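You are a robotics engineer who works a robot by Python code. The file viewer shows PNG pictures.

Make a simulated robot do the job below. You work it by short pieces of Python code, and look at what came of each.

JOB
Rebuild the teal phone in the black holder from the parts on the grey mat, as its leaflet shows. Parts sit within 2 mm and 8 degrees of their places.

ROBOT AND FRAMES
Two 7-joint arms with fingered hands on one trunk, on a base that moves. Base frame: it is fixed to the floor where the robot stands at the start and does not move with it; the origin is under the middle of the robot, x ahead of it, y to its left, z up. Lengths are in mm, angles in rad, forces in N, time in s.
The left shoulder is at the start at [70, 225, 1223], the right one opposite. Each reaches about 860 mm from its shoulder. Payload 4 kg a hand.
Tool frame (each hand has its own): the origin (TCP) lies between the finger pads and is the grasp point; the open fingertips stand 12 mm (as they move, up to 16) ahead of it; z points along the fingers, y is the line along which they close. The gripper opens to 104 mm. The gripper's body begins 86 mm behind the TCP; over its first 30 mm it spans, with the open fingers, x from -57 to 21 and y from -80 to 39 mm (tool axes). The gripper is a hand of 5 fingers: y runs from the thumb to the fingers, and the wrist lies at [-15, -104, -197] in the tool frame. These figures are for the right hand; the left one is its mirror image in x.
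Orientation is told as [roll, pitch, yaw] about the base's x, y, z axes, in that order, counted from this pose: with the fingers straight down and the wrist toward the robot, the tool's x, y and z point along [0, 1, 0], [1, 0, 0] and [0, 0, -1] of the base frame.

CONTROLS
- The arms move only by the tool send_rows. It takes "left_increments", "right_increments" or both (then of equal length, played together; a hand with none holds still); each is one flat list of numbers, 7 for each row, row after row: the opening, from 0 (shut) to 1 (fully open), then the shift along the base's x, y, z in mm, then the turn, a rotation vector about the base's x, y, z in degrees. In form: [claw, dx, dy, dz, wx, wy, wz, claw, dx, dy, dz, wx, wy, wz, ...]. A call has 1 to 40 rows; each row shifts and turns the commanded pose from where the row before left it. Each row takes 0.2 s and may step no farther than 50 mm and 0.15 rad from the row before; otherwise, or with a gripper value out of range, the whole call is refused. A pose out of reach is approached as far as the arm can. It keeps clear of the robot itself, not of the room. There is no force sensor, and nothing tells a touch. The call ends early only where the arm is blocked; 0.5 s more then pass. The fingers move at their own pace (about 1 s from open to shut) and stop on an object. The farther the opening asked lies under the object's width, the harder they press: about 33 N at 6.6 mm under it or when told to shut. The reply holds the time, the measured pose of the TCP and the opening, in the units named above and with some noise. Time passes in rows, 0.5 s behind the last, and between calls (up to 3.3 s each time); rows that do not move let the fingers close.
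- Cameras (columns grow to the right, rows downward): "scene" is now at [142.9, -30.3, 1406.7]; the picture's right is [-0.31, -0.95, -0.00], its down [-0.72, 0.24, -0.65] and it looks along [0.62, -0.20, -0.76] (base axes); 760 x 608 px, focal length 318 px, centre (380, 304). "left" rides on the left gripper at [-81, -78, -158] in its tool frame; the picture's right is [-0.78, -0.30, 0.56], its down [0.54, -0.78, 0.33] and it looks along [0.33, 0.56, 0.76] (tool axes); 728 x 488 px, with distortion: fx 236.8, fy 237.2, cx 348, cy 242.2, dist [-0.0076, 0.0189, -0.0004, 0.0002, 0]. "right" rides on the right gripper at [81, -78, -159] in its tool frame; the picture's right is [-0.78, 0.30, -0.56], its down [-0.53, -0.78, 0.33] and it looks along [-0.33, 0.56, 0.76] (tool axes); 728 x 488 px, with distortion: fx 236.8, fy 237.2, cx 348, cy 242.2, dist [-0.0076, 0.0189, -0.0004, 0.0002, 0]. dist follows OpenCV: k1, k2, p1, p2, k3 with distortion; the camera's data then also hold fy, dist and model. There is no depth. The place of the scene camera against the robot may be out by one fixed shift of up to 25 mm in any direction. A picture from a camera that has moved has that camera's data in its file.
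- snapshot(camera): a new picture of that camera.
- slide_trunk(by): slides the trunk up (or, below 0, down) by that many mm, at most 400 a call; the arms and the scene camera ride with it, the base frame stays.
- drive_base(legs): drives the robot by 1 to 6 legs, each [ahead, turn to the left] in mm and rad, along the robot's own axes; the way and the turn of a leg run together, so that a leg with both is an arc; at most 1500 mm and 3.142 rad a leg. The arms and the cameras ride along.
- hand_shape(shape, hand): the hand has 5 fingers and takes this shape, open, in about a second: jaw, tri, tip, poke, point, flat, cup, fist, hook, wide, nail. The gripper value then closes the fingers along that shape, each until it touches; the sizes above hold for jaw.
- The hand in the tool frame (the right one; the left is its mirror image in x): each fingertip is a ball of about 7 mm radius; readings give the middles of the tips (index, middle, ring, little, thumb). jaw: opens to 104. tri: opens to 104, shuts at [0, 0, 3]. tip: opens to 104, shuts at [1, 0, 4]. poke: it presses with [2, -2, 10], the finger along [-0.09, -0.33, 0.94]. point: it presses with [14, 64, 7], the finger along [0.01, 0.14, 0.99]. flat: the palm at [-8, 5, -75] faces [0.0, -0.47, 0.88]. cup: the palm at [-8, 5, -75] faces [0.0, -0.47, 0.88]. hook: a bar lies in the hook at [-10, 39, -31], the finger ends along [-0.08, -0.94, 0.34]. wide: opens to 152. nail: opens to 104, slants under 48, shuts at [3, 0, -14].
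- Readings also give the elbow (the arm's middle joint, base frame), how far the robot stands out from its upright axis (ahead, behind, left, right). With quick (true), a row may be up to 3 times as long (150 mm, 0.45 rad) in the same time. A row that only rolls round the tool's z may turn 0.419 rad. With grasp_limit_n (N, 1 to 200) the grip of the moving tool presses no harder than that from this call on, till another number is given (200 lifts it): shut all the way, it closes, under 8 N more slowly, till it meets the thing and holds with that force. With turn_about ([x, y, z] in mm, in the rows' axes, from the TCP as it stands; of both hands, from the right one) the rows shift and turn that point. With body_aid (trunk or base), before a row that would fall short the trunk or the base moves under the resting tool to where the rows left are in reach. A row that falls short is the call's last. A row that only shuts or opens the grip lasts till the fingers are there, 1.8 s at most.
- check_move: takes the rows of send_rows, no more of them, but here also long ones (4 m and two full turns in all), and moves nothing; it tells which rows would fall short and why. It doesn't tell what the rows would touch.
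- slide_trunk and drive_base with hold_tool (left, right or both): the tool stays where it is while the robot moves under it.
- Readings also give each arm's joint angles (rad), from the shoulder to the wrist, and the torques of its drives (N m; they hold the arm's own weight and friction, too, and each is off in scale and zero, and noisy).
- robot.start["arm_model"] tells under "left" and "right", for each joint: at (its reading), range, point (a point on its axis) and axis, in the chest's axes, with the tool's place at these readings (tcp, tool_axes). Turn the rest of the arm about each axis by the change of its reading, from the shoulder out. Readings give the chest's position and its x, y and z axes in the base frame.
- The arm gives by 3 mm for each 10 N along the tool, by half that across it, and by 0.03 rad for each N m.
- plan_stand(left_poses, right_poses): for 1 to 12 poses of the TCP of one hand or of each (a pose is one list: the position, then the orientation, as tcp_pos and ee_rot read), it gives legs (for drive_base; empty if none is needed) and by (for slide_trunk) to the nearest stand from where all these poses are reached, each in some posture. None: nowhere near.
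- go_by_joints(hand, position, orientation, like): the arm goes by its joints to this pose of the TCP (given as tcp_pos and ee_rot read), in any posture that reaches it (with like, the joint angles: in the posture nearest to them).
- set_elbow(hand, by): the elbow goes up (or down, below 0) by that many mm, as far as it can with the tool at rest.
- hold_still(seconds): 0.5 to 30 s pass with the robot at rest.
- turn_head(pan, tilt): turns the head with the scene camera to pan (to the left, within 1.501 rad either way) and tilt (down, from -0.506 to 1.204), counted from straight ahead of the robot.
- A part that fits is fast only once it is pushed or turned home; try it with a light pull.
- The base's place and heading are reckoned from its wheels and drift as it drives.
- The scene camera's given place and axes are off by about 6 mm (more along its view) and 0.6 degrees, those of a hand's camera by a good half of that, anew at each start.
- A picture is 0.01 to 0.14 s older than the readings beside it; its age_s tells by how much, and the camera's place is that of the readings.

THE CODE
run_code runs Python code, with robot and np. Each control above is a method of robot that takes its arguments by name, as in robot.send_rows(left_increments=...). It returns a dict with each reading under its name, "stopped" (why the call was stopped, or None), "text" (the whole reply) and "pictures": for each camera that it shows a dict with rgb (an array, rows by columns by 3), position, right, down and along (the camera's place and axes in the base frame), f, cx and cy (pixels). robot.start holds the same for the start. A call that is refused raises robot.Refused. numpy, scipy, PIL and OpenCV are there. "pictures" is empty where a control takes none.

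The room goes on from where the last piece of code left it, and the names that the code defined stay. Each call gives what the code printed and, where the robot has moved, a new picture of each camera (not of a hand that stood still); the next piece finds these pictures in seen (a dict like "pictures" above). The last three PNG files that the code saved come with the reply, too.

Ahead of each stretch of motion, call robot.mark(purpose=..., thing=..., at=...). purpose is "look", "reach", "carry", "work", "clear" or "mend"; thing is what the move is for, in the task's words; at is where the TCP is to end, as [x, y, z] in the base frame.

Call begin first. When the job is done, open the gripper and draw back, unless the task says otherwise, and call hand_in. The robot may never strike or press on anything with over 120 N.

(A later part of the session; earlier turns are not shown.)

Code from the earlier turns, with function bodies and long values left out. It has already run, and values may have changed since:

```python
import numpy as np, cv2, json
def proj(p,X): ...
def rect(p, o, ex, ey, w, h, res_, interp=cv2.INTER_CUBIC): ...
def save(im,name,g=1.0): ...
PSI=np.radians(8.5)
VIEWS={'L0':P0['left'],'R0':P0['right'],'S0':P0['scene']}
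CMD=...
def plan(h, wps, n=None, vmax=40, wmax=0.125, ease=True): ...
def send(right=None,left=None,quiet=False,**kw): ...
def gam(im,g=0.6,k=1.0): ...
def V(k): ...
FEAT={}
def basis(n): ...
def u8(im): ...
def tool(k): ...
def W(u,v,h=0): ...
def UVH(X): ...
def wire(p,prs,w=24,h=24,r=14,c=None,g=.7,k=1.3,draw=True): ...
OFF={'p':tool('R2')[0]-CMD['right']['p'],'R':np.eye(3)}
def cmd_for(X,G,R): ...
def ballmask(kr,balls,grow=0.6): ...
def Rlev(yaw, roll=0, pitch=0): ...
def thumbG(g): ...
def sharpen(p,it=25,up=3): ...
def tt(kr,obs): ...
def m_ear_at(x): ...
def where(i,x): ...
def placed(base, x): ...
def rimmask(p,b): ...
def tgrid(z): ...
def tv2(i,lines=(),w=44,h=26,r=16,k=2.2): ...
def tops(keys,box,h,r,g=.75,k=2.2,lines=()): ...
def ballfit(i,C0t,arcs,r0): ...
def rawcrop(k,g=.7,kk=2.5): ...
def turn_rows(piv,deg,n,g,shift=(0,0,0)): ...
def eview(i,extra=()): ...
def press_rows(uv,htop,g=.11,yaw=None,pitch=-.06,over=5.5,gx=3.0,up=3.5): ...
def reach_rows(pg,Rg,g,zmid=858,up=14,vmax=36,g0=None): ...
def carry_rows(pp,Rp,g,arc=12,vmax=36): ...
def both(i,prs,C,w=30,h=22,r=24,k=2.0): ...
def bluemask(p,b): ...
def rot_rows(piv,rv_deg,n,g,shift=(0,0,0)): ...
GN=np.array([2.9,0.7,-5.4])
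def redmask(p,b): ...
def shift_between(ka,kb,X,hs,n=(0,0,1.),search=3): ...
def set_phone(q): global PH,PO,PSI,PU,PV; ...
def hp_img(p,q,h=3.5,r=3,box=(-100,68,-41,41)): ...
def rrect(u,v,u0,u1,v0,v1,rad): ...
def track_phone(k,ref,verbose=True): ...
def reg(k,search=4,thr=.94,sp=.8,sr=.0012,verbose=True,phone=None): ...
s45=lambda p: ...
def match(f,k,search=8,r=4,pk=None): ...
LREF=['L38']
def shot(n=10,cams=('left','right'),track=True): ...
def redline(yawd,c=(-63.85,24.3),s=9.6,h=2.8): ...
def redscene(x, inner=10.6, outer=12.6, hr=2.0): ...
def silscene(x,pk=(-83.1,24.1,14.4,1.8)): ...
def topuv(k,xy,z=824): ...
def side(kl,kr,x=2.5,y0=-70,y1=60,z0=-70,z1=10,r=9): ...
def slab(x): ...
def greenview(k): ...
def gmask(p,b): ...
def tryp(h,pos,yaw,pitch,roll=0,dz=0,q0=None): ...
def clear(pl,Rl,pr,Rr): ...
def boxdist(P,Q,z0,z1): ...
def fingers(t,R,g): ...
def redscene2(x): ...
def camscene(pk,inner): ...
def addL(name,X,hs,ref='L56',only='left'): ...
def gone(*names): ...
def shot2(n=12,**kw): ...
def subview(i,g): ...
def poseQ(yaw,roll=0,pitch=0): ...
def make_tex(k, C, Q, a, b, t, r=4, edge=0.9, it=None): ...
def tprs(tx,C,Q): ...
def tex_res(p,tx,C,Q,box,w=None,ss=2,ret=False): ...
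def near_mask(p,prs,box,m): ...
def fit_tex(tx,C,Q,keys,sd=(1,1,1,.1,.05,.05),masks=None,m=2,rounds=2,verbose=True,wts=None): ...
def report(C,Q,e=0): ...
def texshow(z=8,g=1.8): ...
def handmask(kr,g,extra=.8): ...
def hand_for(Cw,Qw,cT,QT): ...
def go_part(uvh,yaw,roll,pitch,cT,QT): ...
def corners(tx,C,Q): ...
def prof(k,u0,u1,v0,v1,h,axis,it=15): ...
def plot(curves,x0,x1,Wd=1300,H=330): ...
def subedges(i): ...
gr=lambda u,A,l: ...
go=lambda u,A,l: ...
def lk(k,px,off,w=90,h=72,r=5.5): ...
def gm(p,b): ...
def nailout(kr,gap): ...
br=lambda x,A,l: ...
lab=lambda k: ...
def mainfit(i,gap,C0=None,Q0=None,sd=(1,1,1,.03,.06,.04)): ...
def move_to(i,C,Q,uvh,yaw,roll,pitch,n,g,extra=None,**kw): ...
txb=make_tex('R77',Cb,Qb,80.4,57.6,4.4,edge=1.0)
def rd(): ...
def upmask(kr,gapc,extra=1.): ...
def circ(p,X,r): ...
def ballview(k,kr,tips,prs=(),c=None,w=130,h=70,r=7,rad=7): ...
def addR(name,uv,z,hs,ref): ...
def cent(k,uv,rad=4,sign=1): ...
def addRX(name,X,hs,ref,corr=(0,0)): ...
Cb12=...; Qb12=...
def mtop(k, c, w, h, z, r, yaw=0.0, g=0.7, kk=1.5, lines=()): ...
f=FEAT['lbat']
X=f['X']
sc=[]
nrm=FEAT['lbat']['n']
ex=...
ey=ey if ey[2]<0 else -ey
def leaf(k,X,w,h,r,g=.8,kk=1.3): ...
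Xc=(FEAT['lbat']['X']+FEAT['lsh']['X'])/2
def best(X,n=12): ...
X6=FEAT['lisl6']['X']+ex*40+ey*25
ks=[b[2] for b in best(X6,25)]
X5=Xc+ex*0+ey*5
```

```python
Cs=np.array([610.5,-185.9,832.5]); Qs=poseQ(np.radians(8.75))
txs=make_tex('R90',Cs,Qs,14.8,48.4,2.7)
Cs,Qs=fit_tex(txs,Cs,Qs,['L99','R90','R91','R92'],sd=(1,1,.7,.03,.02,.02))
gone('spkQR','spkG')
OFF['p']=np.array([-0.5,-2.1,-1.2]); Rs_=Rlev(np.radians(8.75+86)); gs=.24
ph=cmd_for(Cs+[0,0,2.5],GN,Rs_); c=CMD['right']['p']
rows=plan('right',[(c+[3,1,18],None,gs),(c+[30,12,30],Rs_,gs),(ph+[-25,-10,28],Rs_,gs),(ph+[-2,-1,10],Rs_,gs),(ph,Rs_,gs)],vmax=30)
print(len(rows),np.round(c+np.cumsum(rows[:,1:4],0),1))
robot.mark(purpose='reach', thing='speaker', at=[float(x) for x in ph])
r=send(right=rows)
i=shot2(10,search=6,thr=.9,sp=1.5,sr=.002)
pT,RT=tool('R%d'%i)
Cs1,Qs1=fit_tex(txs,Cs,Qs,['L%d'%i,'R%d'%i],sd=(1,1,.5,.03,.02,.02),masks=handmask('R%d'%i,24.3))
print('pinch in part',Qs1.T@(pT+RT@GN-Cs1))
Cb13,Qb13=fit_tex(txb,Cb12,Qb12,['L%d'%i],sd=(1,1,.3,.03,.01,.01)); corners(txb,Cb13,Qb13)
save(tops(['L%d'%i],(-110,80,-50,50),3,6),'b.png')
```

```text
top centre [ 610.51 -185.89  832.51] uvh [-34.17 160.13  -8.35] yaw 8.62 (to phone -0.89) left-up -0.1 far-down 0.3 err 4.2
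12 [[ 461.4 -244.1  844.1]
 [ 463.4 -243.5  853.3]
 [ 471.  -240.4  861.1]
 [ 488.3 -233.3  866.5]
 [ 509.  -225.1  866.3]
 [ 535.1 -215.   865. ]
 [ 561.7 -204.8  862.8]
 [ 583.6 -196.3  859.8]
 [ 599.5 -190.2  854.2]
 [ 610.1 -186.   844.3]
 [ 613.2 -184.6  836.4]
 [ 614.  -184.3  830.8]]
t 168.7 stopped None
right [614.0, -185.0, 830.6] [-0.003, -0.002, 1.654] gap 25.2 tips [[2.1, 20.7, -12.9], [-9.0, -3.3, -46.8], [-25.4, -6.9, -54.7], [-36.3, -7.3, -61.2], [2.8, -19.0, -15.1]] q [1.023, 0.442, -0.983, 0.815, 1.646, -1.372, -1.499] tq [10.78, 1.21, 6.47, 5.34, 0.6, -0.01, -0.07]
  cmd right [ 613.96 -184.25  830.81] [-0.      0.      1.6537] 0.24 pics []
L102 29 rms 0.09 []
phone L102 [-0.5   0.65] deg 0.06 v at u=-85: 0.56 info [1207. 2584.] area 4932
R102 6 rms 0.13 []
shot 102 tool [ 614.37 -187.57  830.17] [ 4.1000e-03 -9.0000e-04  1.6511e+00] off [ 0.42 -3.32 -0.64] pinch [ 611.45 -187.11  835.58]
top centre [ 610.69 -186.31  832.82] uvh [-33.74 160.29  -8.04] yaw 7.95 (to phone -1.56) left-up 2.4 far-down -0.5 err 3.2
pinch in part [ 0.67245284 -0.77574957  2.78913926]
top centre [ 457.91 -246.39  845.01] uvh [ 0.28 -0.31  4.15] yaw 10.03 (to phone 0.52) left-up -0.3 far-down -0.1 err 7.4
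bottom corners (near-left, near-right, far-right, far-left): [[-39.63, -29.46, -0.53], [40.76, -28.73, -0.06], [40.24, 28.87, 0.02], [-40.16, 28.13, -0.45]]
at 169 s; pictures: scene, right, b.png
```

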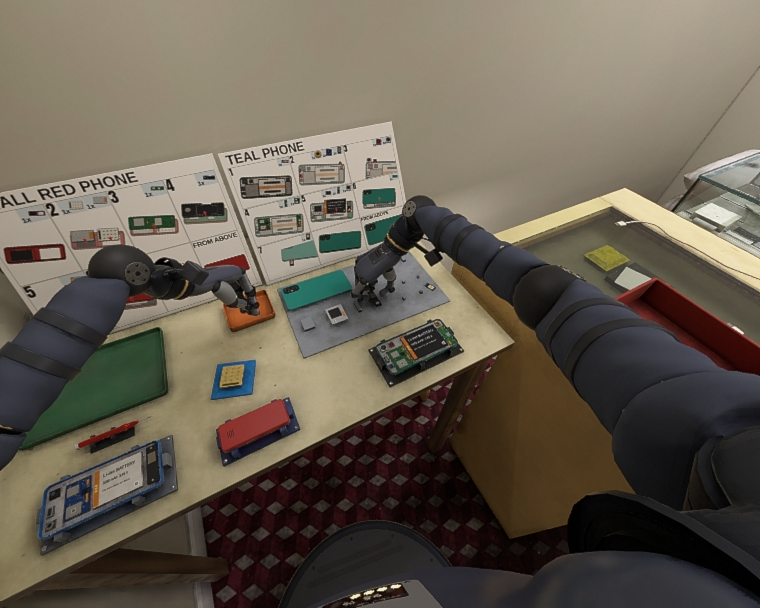

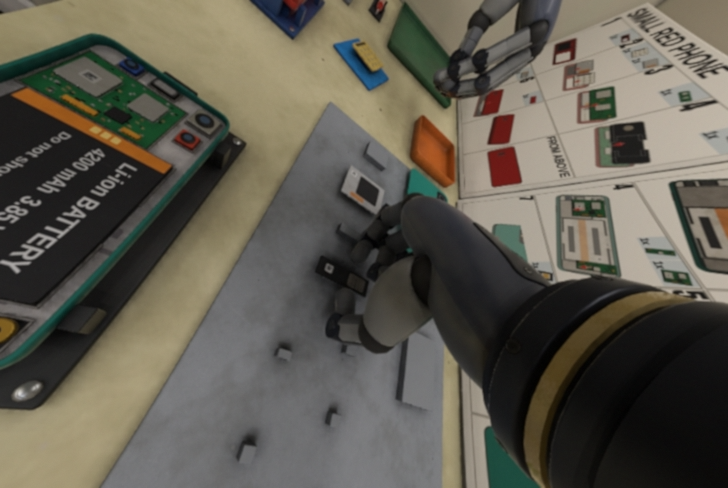

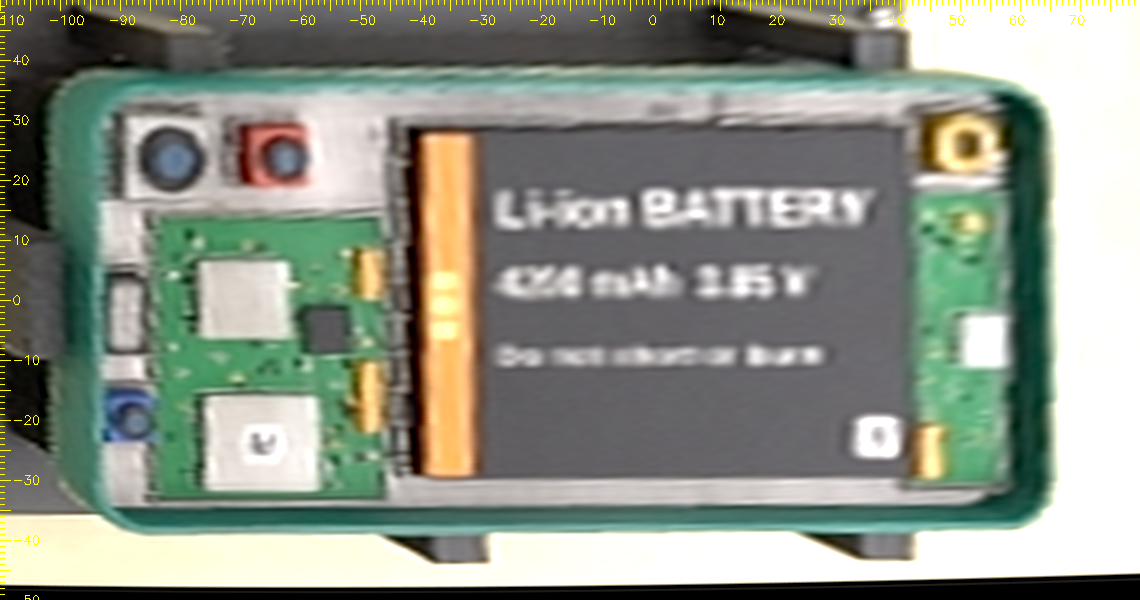

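```python
LREF[0]='L102'
d=Cs+[0,0,-1.7]-(pT+RT@GN); print(d)
p1=CMD['right']['p']+d*[.8,.9,1]
r=send(right=plan('right',[(p1,None,gs)],n=3))
i=shot2(10,search=6,thr=.9,sp=1.5,sr=.002)
pT,RT=tool('R%d'%i)
print('pinch in part',Qs.T@(pT+RT@GN-Cs))
save(np.hstack([wire(sharpen(V('R%d'%i),20),tprs(txs,Cs,Qs),70,60,9),wire(sharpen(V('L%d'%i),5),tprs(txs,Cs,Qs),70,60,9)]),'a.png')
```

```text
[-0.93976291  1.21399869 -4.77082339]
t 169.6 stopped None
right [612.7, -183.2, 825.9] [-0.003, -0.002, 1.654] gap 25.2 tips [[2.1, 20.7, -12.9], [-9.0, -3.3, -46.8], [-25.4, -6.9, -54.7], [-36.3, -7.3, -61.2], [2.8, -19.0, -15.1]] q [1.014, 0.44, -0.983, 0.817, 1.642, -1.363, -1.503] tq [10.86, 1.19, 6.87, 5.6, 0.61, -0.01, 0.03]
  cmd right [ 613.21 -183.16  826.04] [-0.      0.      1.6537] 0.24 pics []
L103 29 rms 0.09 []
phone L103 [-0.5   0.64] deg 0.05 v at u=-85: 0.56 info [2937. 4529.] area 11757
R103 6 rms 0.13 []
shot 103 tool [ 612.93 -186.04  825.67] [ 3.0000e-03 -1.0000e-03  1.6518e+00] off [-0.27 -2.89 -0.37] pinch [ 610.   -185.58  831.08]
pinch in part [-0.4464199   0.38504167 -1.43219716]
at 170 s; pictures: scene, right, a.png
```

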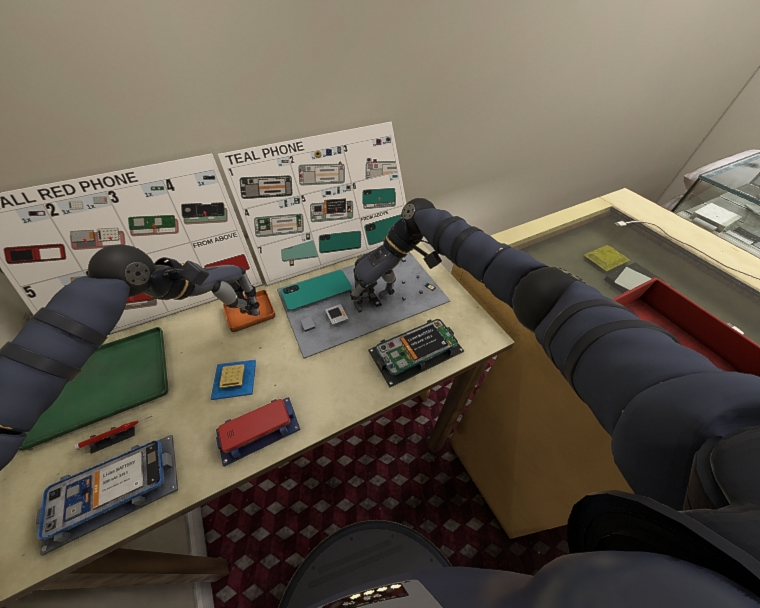

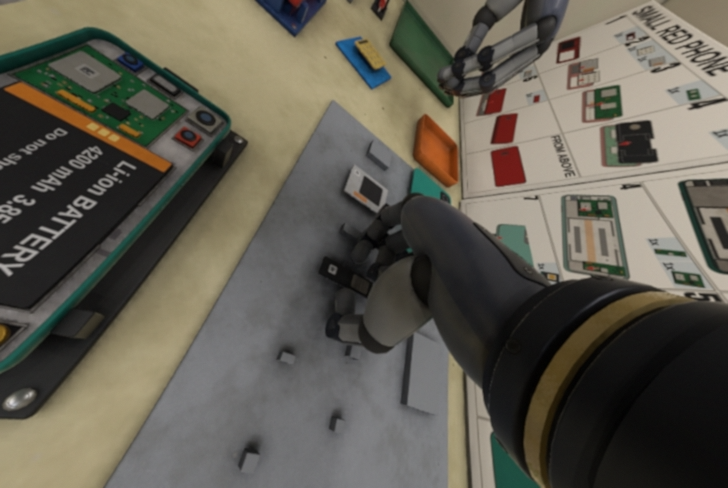

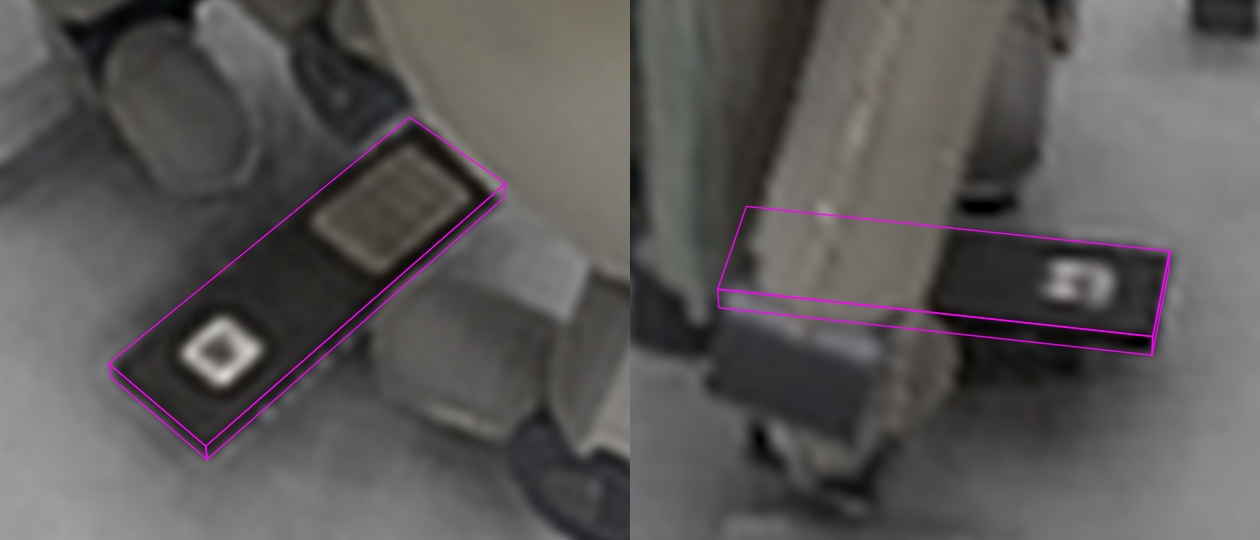

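```python
gs=.06
rows=[[.195,0.3,-.2,-.5,0,0,0],[.155,0,0,0,0,0,0],[.12,0,0,0,0,0,0],[.09,0,0,0,0,0,0],[gs,0,0,0,0,0,0]]
r=send(right=rows,grasp_limit_n=4)
i=shot2(10,search=6,thr=.9,sp=1.5,sr=.002)
pT,RT=tool('R%d'%i); gap=r['right_finger_gap']
Cs2,Qs2=fit_tex(txs,Cs,Qs,['L%d'%i,'R%d'%i],sd=(1,1,1,.05,.05,.05),masks=handmask('R%d'%i,gap),wts=[.5,1])
print('pinch in part',Qs2.T@(pT+RT@GN-Cs2))
save(np.hstack([wire(sharpen(V('R%d'%i),20),tprs(txs,Cs2,Qs2),70,60,9),wire(sharpen(V('L%d'%i),5),tprs(txs,Cs2,Qs2),70,60,9)]),'a.png')
```

```text
t 172.3 stopped None
right [613.0, -183.2, 825.7] [-0.003, -0.002, 1.654] gap 11.5 tips [[3.0, 12.3, -13.6], [-9.6, -2.9, -53.8], [-25.6, -6.5, -61.0], [-36.4, -6.8, -66.4], [3.1, -14.2, -15.1]] q [1.014, 0.438, -0.981, 0.812, 1.642, -1.363, -1.504] tq [11.11, 2.21, 6.26, 5.89, 0.58, -0.08, 0.0]
  cmd right [ 613.51 -183.36  825.54] [-0.      0.      1.6537] 0.06 pics []
L104 29 rms 0.09 []
phone L104 [-0.53  0.63] deg 0.06 v at u=-85: 0.54 info [2987. 4582.] area 11881
R104 6 rms 0.14 []
shot 104 tool [ 613.27 -186.    825.46] [ 2.8000e-03 -1.2000e-03  1.6515e+00] off [-0.24 -2.64 -0.08] pinch [ 610.34 -185.54  830.87]
top centre [ 610.93 -185.66  833.11] uvh [-34.31 160.66  -7.75] yaw 7.82 (to phone -1.69) left-up 2.2 far-down -1.8 err 2.6
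pinch in part [-0.64582851  0.1131065  -2.23141282]
at 172 s; pictures: scene, right, a.png
```

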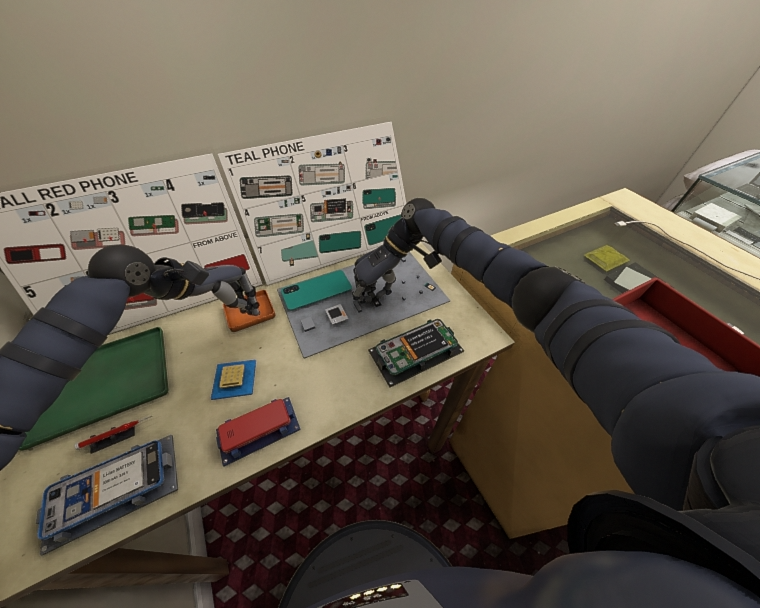

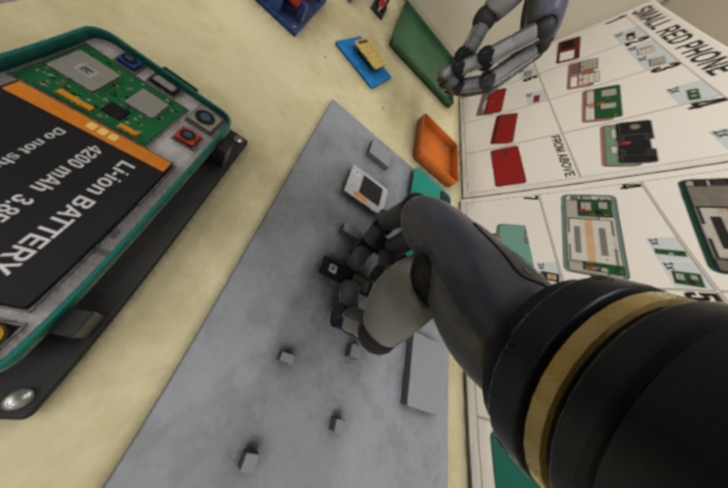

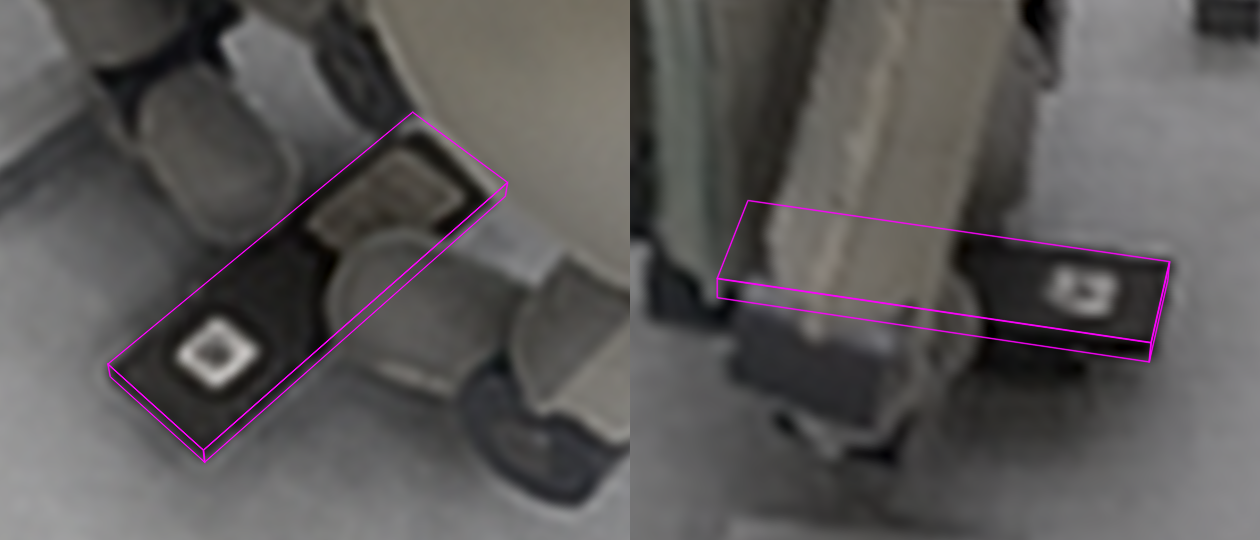

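```python
p1=CMD['right']['p']+[0,0,10]
robot.mark(purpose='carry', thing='speaker', at=[float(x) for x in p1])
r=send(right=plan('right',[(p1,None,gs)],n=3))
i=shot2(12,search=6,thr=.9,sp=1.5,sr=.002)
pT,RT=tool('R%d'%i); gap=r['right_finger_gap']
def hm2(kr,g):
    a=np.linspace(0,1,5)[:,None]; L=[]
    for P,Qq,r in(([3,g/2+7,-12.8],[3,g/2+24,-16],6.6),([3,g/2+24,-16],[3,g/2+40,-36],8),([3,g/2+40,-36],[3,g/2+22,-72],9.5),([2.6,-g/2-8,-14.5],[1.5,-g/2-29,-21.5],8.2)):
        L+=[(*c,r+.5) for c in np.array(P)*(1-a)+np.array(Qq)*a]
    mR=ballmask(kr,L); mL=handmask(kr,g)
    def mk(p,b):
        if p['cam']!='right': return mL(p,b)
        gx,gy=np.meshgrid(np.arange(b[0],b[2]),np.arange(b[1],b[3])); M=np.ones(p['rgb'].shape[:2],np.uint8)
        cv2.fillPoly(M,[np.array(THB,np.int32)],0); return mR(p,b)*M[gy,gx]
    return mk
im=cv2.resize(u8(gam(V('R%d'%i)['rgb'][230:350,300:420],.5,2)),None,fx=8,fy=8,interpolation=cv2.INTER_CUBIC)
for x in range(0,120,10): cv2.putText(im,str(300+x),(x*8,12),0,.4,(255,255,0)); cv2.putText(im,str(230+x),(0,x*8+8),0,.4,(255,255,0))
save(im,'a.png'); print(V('R%d'%i)['cam'])
```

```text
t 173.2 stopped None
right [614.0, -184.3, 834.8] [-0.003, -0.002, 1.654] gap 11.4 tips [[3.0, 12.3, -13.6], [-9.0, -3.4, -55.4], [-25.4, -6.5, -62.4], [-36.5, -5.6, -67.4], [3.1, -14.2, -15.1]] q [1.023, 0.449, -0.977, 0.84, 1.641, -1.375, -1.482] tq [11.23, 2.03, 7.07, 5.82, 0.61, -0.12, 0.07]
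  cmd right [ 613.51 -183.36  835.54] [-0.      0.      1.6537] 0.06 pics []
L105 29 rms 0.09 []
phone L105 [-0.52  0.63] deg 0.06 v at u=-85: 0.54 info [3005. 4628.] area 11892
R105 5 rms 0.13 []
shot 105 tool [ 613.19 -185.91  835.34] [-6.0000e-04 -3.0000e-04  1.6498e+00] off [-0.31 -2.56 -0.2 ] pinch [ 610.24 -185.45  840.74]
right
at 173 s; pictures: scene, right, a.png
```

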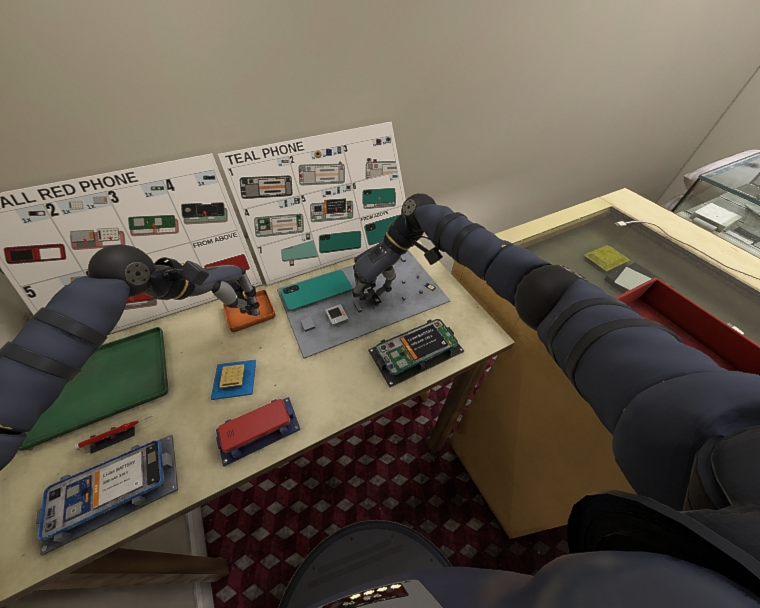

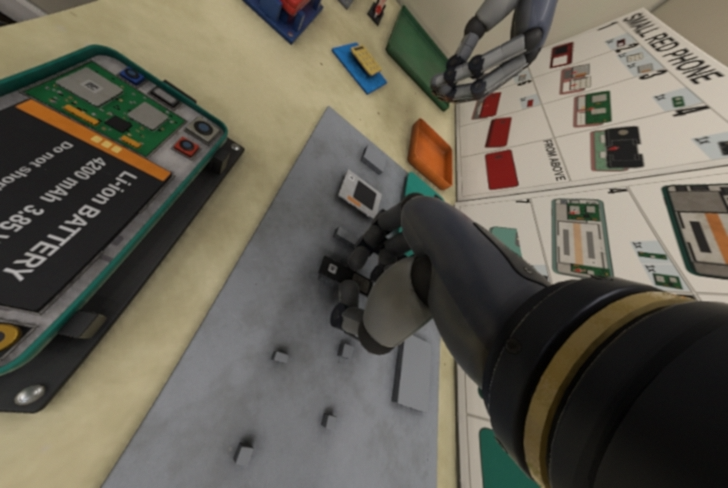

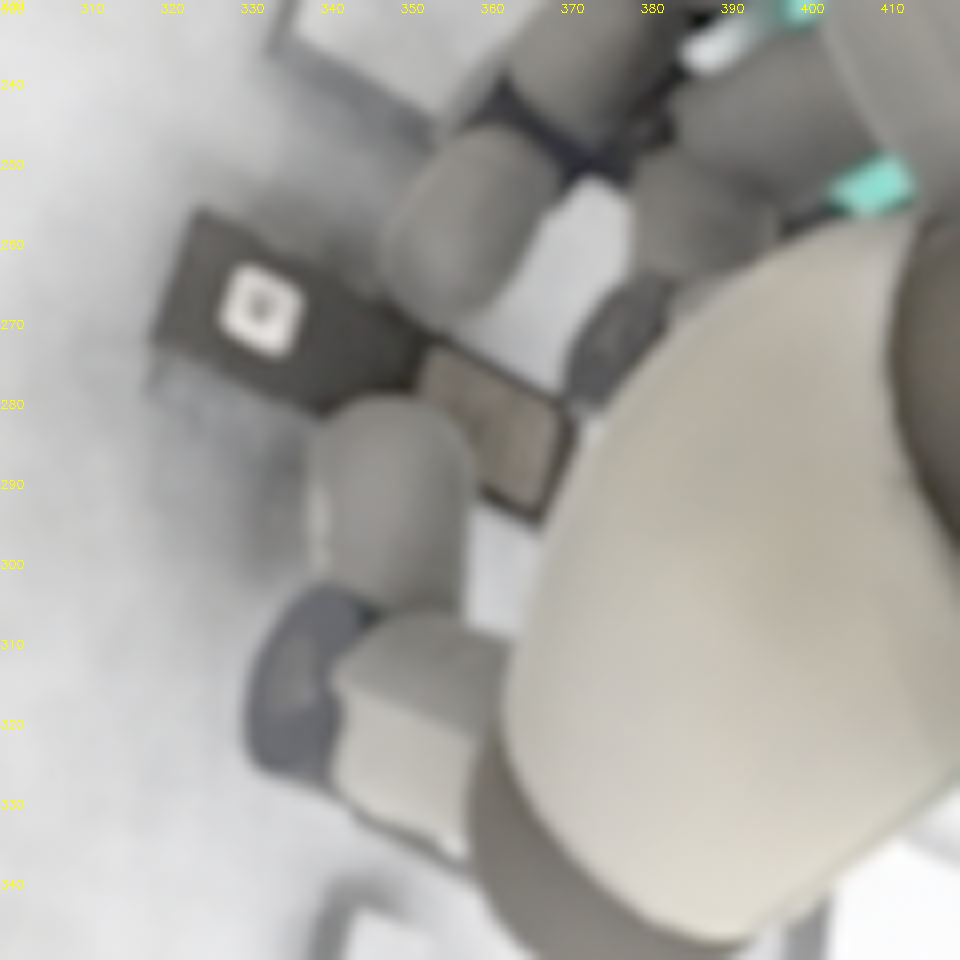

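```python
THB=[(372,281),(366,297),(360,315),(360,350),(440,350),(440,240),(390,258),(369,268),(368,279)]
Cs3,Qs3=fit_tex(txs,Cs+[0,0,9.9],Qs,['L105','R105'],sd=(1,1,1,.05,.05,.05),masks=hm2('R105',11.4),wts=[.7,1])
pT,RT=tool('R105'); print('pinch in part',Qs3.T@(pT+RT@GN-Cs3)); cT=RT.T@(Cs3-pT); QT=RT.T@Qs3; print(cT)
save(texshow(8),'b.png')
_=fit_tex(txs,Cs,Qs,['L103','R103'],sd=(1,1,1,.05,.05,.05),masks=hm2('R103',25),wts=[.7,1])
_=fit_tex(txs,Cs,Qs,['L104','R104'],sd=(1,1,1,.05,.05,.05),masks=hm2('R104',11.4),wts=[.7,1])
save(np.hstack([wire(sharpen(V('R105'),20),tprs(txs,Cs3,Qs3),70,60,9),wire(sharpen(V('L105'),5),tprs(txs,Cs3,Qs3),70,60,9)]),'a.png')
```

```text
top centre [ 610.94 -185.42  842.44] uvh [-34.55 160.7    1.58] yaw 8.12 (to phone -1.39) left-up 1.4 far-down -1.9 err 3.9
pinch in part [-0.74216012  0.03401439 -1.68237763]
[ 2.20914572  0.66908812 -7.10414728]
top centre [ 610.8  -186.22  832.87] uvh [-33.79 160.43  -7.99] yaw 8.19 (to phone -1.32) left-up 2.1 far-down -0.6 err 3.6
top centre [ 610.99 -185.54  833.04] uvh [-34.43 160.73  -7.82] yaw 8.17 (to phone -1.34) left-up 2.1 far-down -1.6 err 3.7
at 173 s; pictures: b.png, a.png
```

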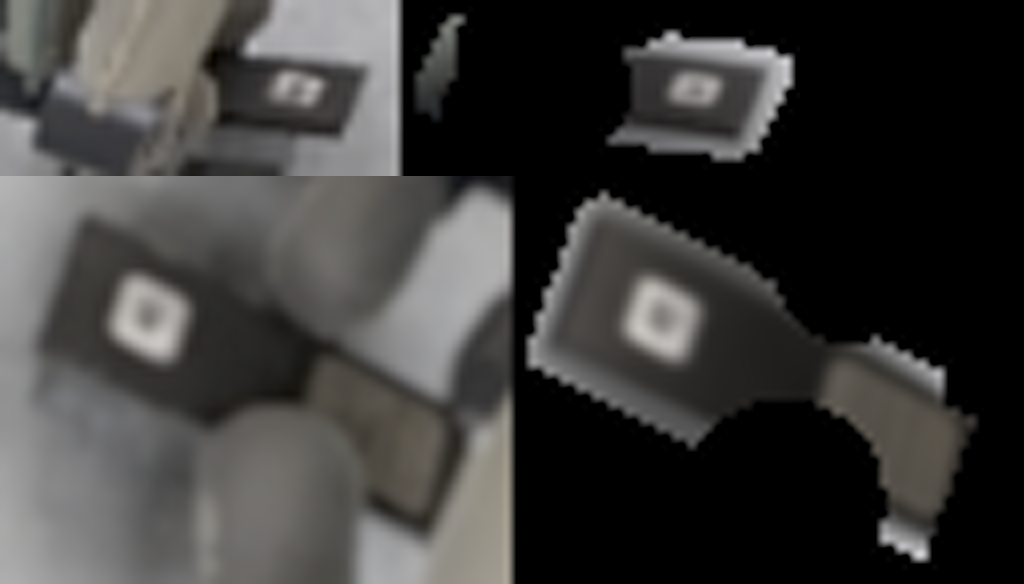

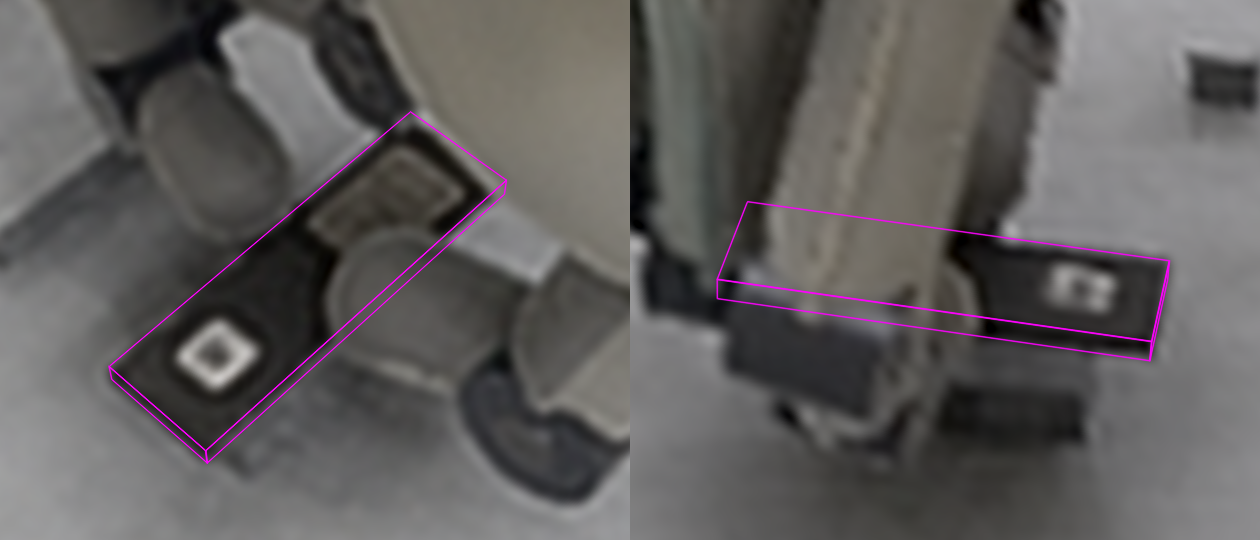

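```python
Cs3=np.array([610.65,-185.15,842.15]); Qs3=poseQ(np.radians(8.5),0,np.radians(-.5)); cT=RT.T@(Cs3-pT); QT=RT.T@Qs3
FEAT['usb']['static']=False; FEAT['subG']['static']=False
OFF['p']=np.array([-0.2,-2.1,-1.0]); OFF['R']=np.eye(3)
p2,R2=go_part((51.7,-7.5,11),0,0,0,cT,QT); c=CMD['right']['p']
rows=plan('right',[(c+[-15,-12,18],None,gs),(p2+[28,22,18],R2,gs),(p2+[2,1,8],R2,gs),(p2,R2,gs)],vmax=28)
print(len(rows),np.round(c+np.cumsum(rows[:,1:4],0),1))
robot.mark(purpose='carry', thing='speaker', at=[float(x) for x in p2])
r=send(right=rows)
i=shot2(12,search=6,thr=.9,sp=1.5,sr=.002)
pT,RT=tool('R%d'%i); gap=r['right_finger_gap']; print('pred',UVH(pT+RT@cT))
Cs4,Qs4=fit_tex(txs,pT+RT@cT,RT@QT,['L%d'%i,'R%d'%i],sd=(1,1,1,.04,.03,.03),masks=hm2('R%d'%i,gap),wts=[1,1]); corners(txs,Cs4,Qs4)
save(np.hstack([wire(sharpen(V('R%d'%i),20),tprs(txs,Cs4,Qs4),80,70,8),wire(sharpen(V('L%d'%i),5),tprs(txs,Cs4,Qs4),80,70,8)]),'a.png')
```

```text
13 [[ 610.8 -185.6  840.6]
 [ 605.8 -189.6  848. ]
 [ 598.1 -195.7  853.7]
 [ 585.6 -205.1  856.6]
 [ 567.6 -218.2  859.2]
 [ 545.8 -233.9  861.4]
 [ 523.2 -250.2  863. ]
 [ 502.8 -265.1  863.8]
 [ 487.1 -277.2  863.9]
 [ 473.9 -288.1  860.8]
 [ 465.6 -294.9  855.9]
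 [ 462.8 -296.6  850.9]
 [ 462.  -296.9  846. ]]
t 176.2 stopped None
right [462.1, -298.9, 846.8] [0.011, 0.002, 1.668] gap 11.4 tips [[2.6, 11.9, -13.5], [-9.0, -3.4, -55.4], [-25.4, -6.5, -62.4], [-36.5, -5.6, -67.4], [2.3, -13.1, -14.9]] q [0.688, 1.023, -0.878, 1.539, 1.796, -1.314, -1.401] tq [6.65, 7.12, 8.93, 4.32, 0.58, -0.01, 0.02]
  cmd right [ 462.   -296.91  846.03] [8.2000e-03 3.0000e-04 1.6674e+00] 0.06 pics []
L106 33 rms 0.13 [('spot4_2', [0.8, -0.0])]
phone L106 [-0.51  0.62] deg 0.06 v at u=-85: 0.53 info [2733. 3785.] area 9113
R106 7 rms 0.16 []
shot 106 tool [ 461.51 -299.44  846.07] [0.0137 0.0025 1.6647] off [-0.49 -2.53  0.03] pinch [ 458.63 -298.99  851.5 ]
pred [52.05266912 -7.8011781  12.04430985]
top centre [ 459.24 -298.92  853.34] uvh [52.32 -7.65 12.48] yaw 9.40 (to phone -0.10) left-up -0.1 far-down -2.0 err 11.3
bottom corners (near-left, near-right, far-right, far-left): [[44.88, -31.72, 8.9], [59.68, -31.75, 8.93], [59.77, 16.62, 10.66], [44.97, 16.65, 10.63]]
at 176 s; pictures: scene, right, a.png
```

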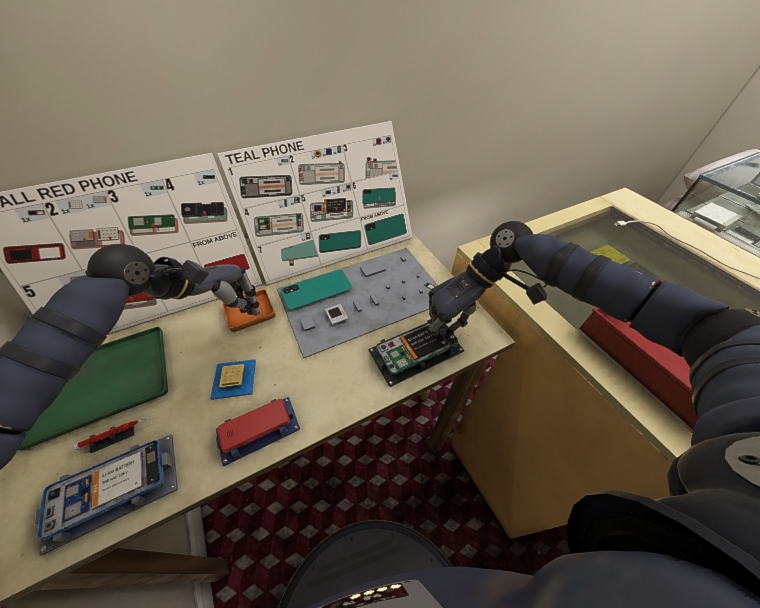

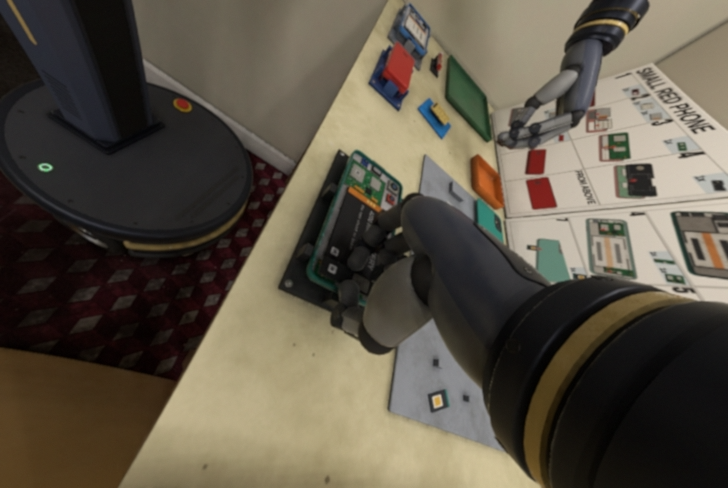

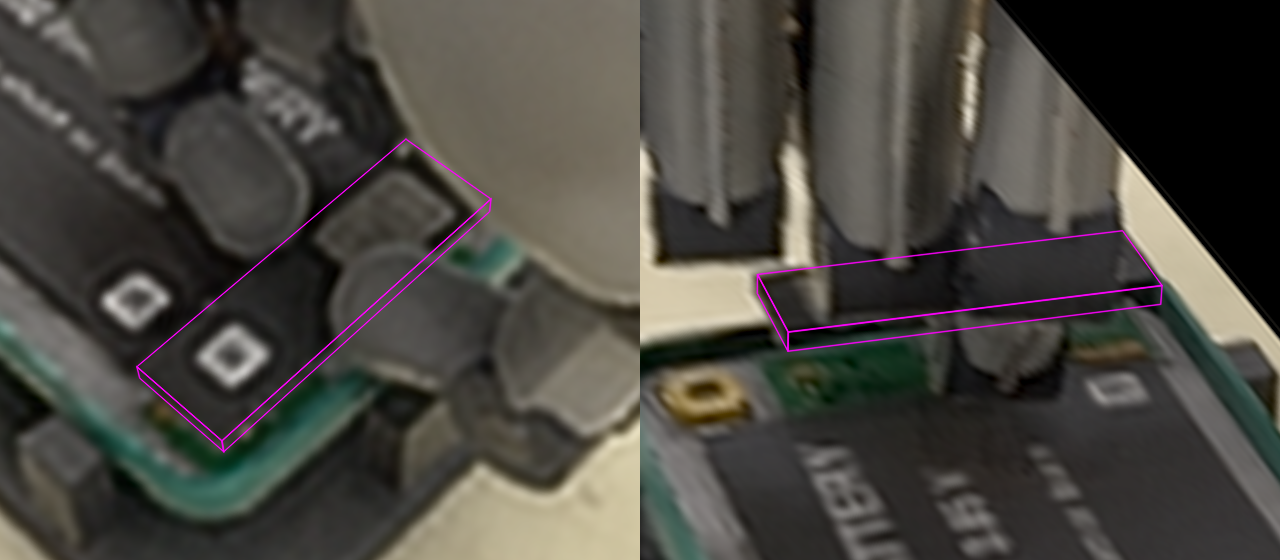

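```python
Cm=W(52.1,-7.55,12.2); Qm=poseQ(PSI+np.radians(-.1),0,np.radians(-1)); cT=RT.T@(Cm-pT); QT=RT.T@Qm
r=move_to(106,Cm,Qm,(51.7,-7.4,6.3),0,0,-.5,4,gs)
i=shot2(12,search=6,thr=.9,sp=1.5,sr=.002)
pT,RT=tool('R%d'%i); gap=r['right_finger_gap']; print('pred',UVH(pT+RT@cT))
Cs5,Qs5=fit_tex(txs,pT+RT@cT,RT@QT,['R%d'%i],sd=(1,1,.1,.04,.01,.01),masks=hm2('R%d'%i,gap)); corners(txs,Cs5,Qs5)
save(np.hstack([wire(sharpen(V('R%d'%i),20),tprs(txs,Cs5,Qs5),80,70,8),wire(sharpen(V('L%d'%i),5),tprs(txs,Cs5,Qs5),80,70,8)]),'a.png')
save(np.hstack([tops(['R%d'%i],(25,72,-45,30),4.3,10,.55,2),tops(['R100'],(25,72,-45,30),4.3,10,.55,2),tops(['L%d'%i],(25,72,-45,30),4.3,10,.55,2)]),'b.png')
```

```text
t 177.2 stopped None
right [462.2, -295.6, 840.7] [0.009, 0.003, 1.669] gap 11.4 tips [[2.6, 11.9, -13.5], [-9.0, -3.4, -55.4], [-25.4, -6.5, -62.4], [-36.5, -5.6, -67.4], [2.3, -13.1, -14.9]] q [0.682, 1.014, -0.88, 1.529, 1.791, -1.309, -1.408] tq [6.62, 7.9, 9.37, 5.07, 0.6, 0.07, 0.09]
  cmd right [ 462.02 -296.5   840.11] [1.6900e-02 9.0000e-04 1.6692e+00] 0.06 pics []
L107 33 rms 0.14 [('spot4_2', [0.8, -0.0])]
phone L107 [-0.51  0.64] deg 0.07 v at u=-85: 0.54 info [2617. 3590.] area 8530
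R107 8 rms 0.28 [('dirt1', [0.8, 0.4])]
shot 107 tool [ 461.78 -298.77  840.69] [1.5400e-02 1.2000e-03 1.6656e+00] off [-0.24 -2.27  0.57] pinch [ 458.91 -298.33  846.13]
pred [51.49875914 -7.18521526  6.82525549]
top centre [ 459.68 -298.08  847.72] uvh [51.56 -7.1   6.86] yaw 8.93 (to phone -0.59) left-up 3.8 far-down -3.3 err 4.3
bottom corners (near-left, near-right, far-right, far-left): [[43.75, -31.06, 3.28], [58.51, -31.16, 2.3], [59.01, 17.16, 5.06], [44.24, 17.26, 6.04]]
at 177 s; pictures: scene, right, a.png, b.png
```

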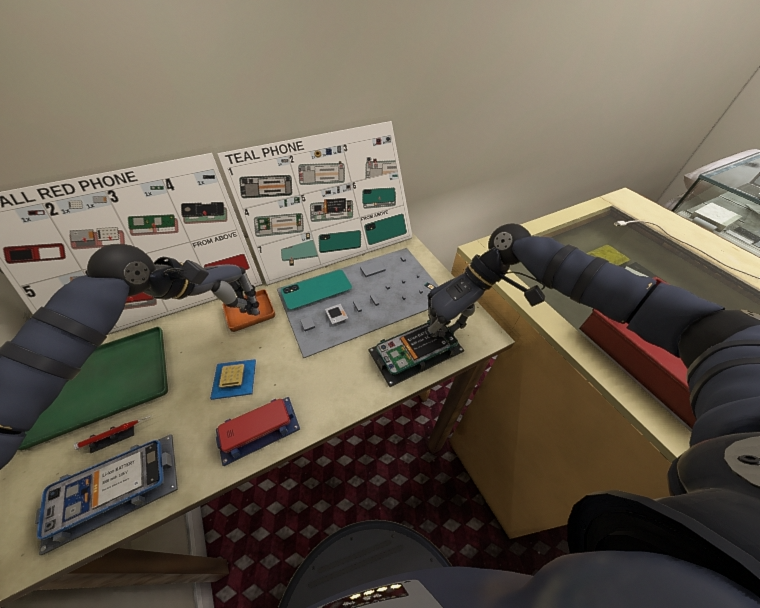

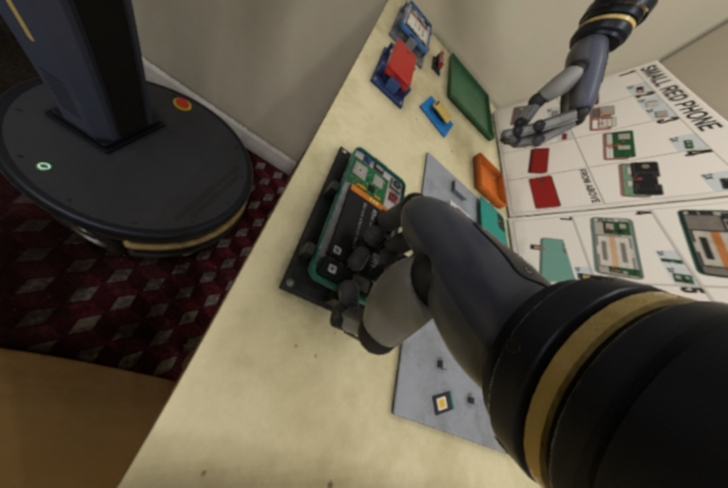

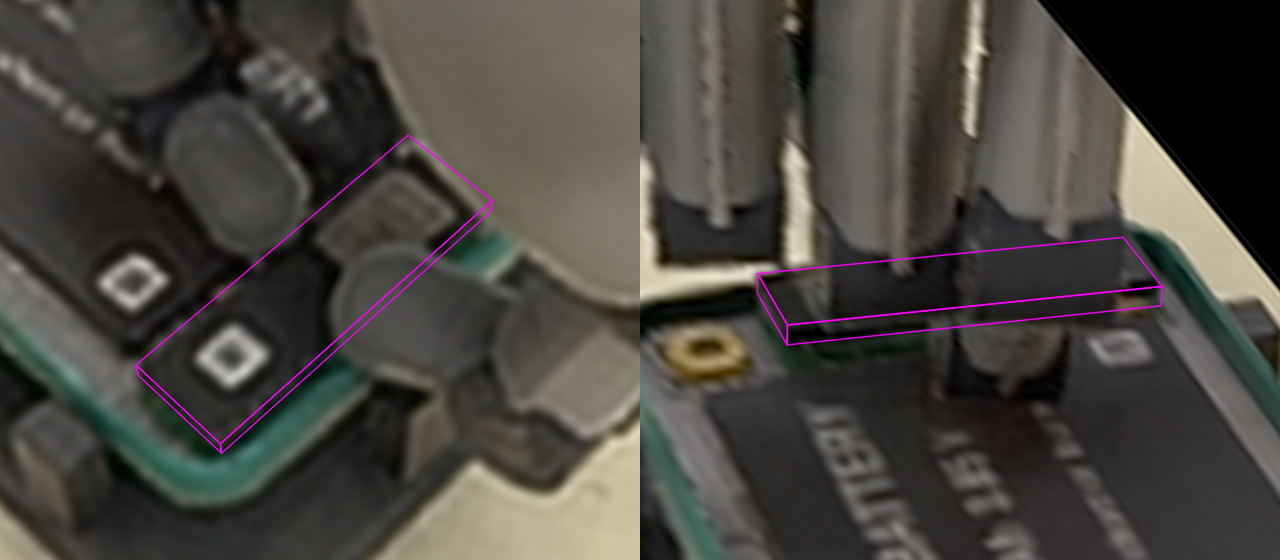

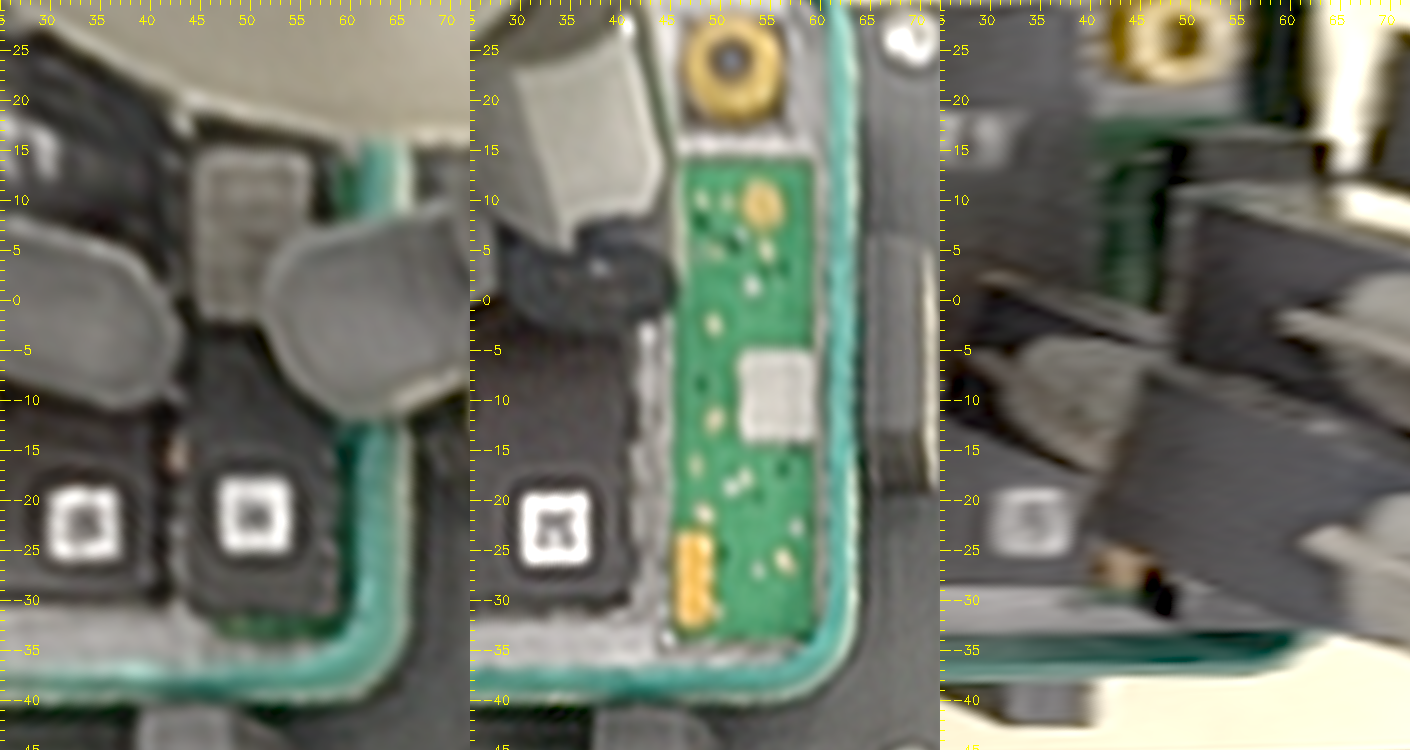

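```python
d=PU*0.15+PV*-0.25+[0,0,-1.2]
rows=[[gs,*d,0,0,0],[gs,0,0,0,0,0,0],[.105,0,0,0,0,0,0],[.14,0,0,.3,0,0,0],[.175,0,0,1.2,0,0,0],[.175,0,0,2,0,0,0]]
r=send(right=rows)
i=shot2(12,search=6,thr=.9,sp=1.5,sr=.002)
pT,RT=tool('R%d'%i); gap=r['right_finger_gap']
Cs6,Qs6=fit_tex(txs,W(51.7,-7.4,4.2),poseQ(PSI),['R%d'%i],sd=(1,1,.3,.04,.01,.01),masks=hm2('R%d'%i,gap)); corners(txs,Cs6,Qs6)
save(np.hstack([wire(sharpen(V('R%d'%i),20),tprs(txs,Cs6,Qs6),80,70,8),wire(sharpen(V('L%d'%i),5),tprs(txs,Cs6,Qs6),80,70,8)]),'a.png')
save(np.hstack([tops(['R%d'%i],(25,72,-45,30),4.3,10,.55,2),tops(['L%d'%i],(25,72,-45,30),4.3,10,.55,2)]),'b.png')
```

```text
t 178.9 stopped None
right [462.2, -295.7, 843.4] [0.009, 0.003, 1.669] gap 19.3 tips [[4.1, 16.5, -13.4], [-9.1, -4.1, -51.0], [-25.1, -7.3, -58.4], [-36.6, -7.0, -65.3], [1.9, -17.0, -16.0]] q [0.684, 1.016, -0.878, 1.534, 1.792, -1.312, -1.405] tq [6.7, 7.42, 9.25, 4.79, 0.62, -0.05, 0.02]
  cmd right [ 461.8  -296.69  842.41] [1.6900e-02 9.0000e-04 1.6692e+00] 0.175 pics []
L108 33 rms 0.16 [('spot4_2', [1.0, 0.0]), ('ris5', [-0.5, 0.0])]
phone L108 [-0.59  0.6 ] deg 0.03 v at u=-85: 0.55 info [2546. 3515.] area 8439
R108 7 rms 0.23 []
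shot 108 tool [ 461.79 -298.65  843.14] [0.0143 0.0024 1.6654] off [-0.01 -1.96  0.72] pinch [ 458.91 -298.21  848.58]
top centre [ 458.9  -298.44  847.04] uvh [51.87 -7.86  6.18] yaw 4.76 (to phone -4.73) left-up 1.2 far-down -0.1 err 4.9
bottom corners (near-left, near-right, far-right, far-left): [[42.45, -31.36, 3.58], [57.2, -32.58, 3.28], [61.18, 15.66, 3.38], [46.44, 16.88, 3.68]]
at 179 s; pictures: scene, right, a.png, b.png
```

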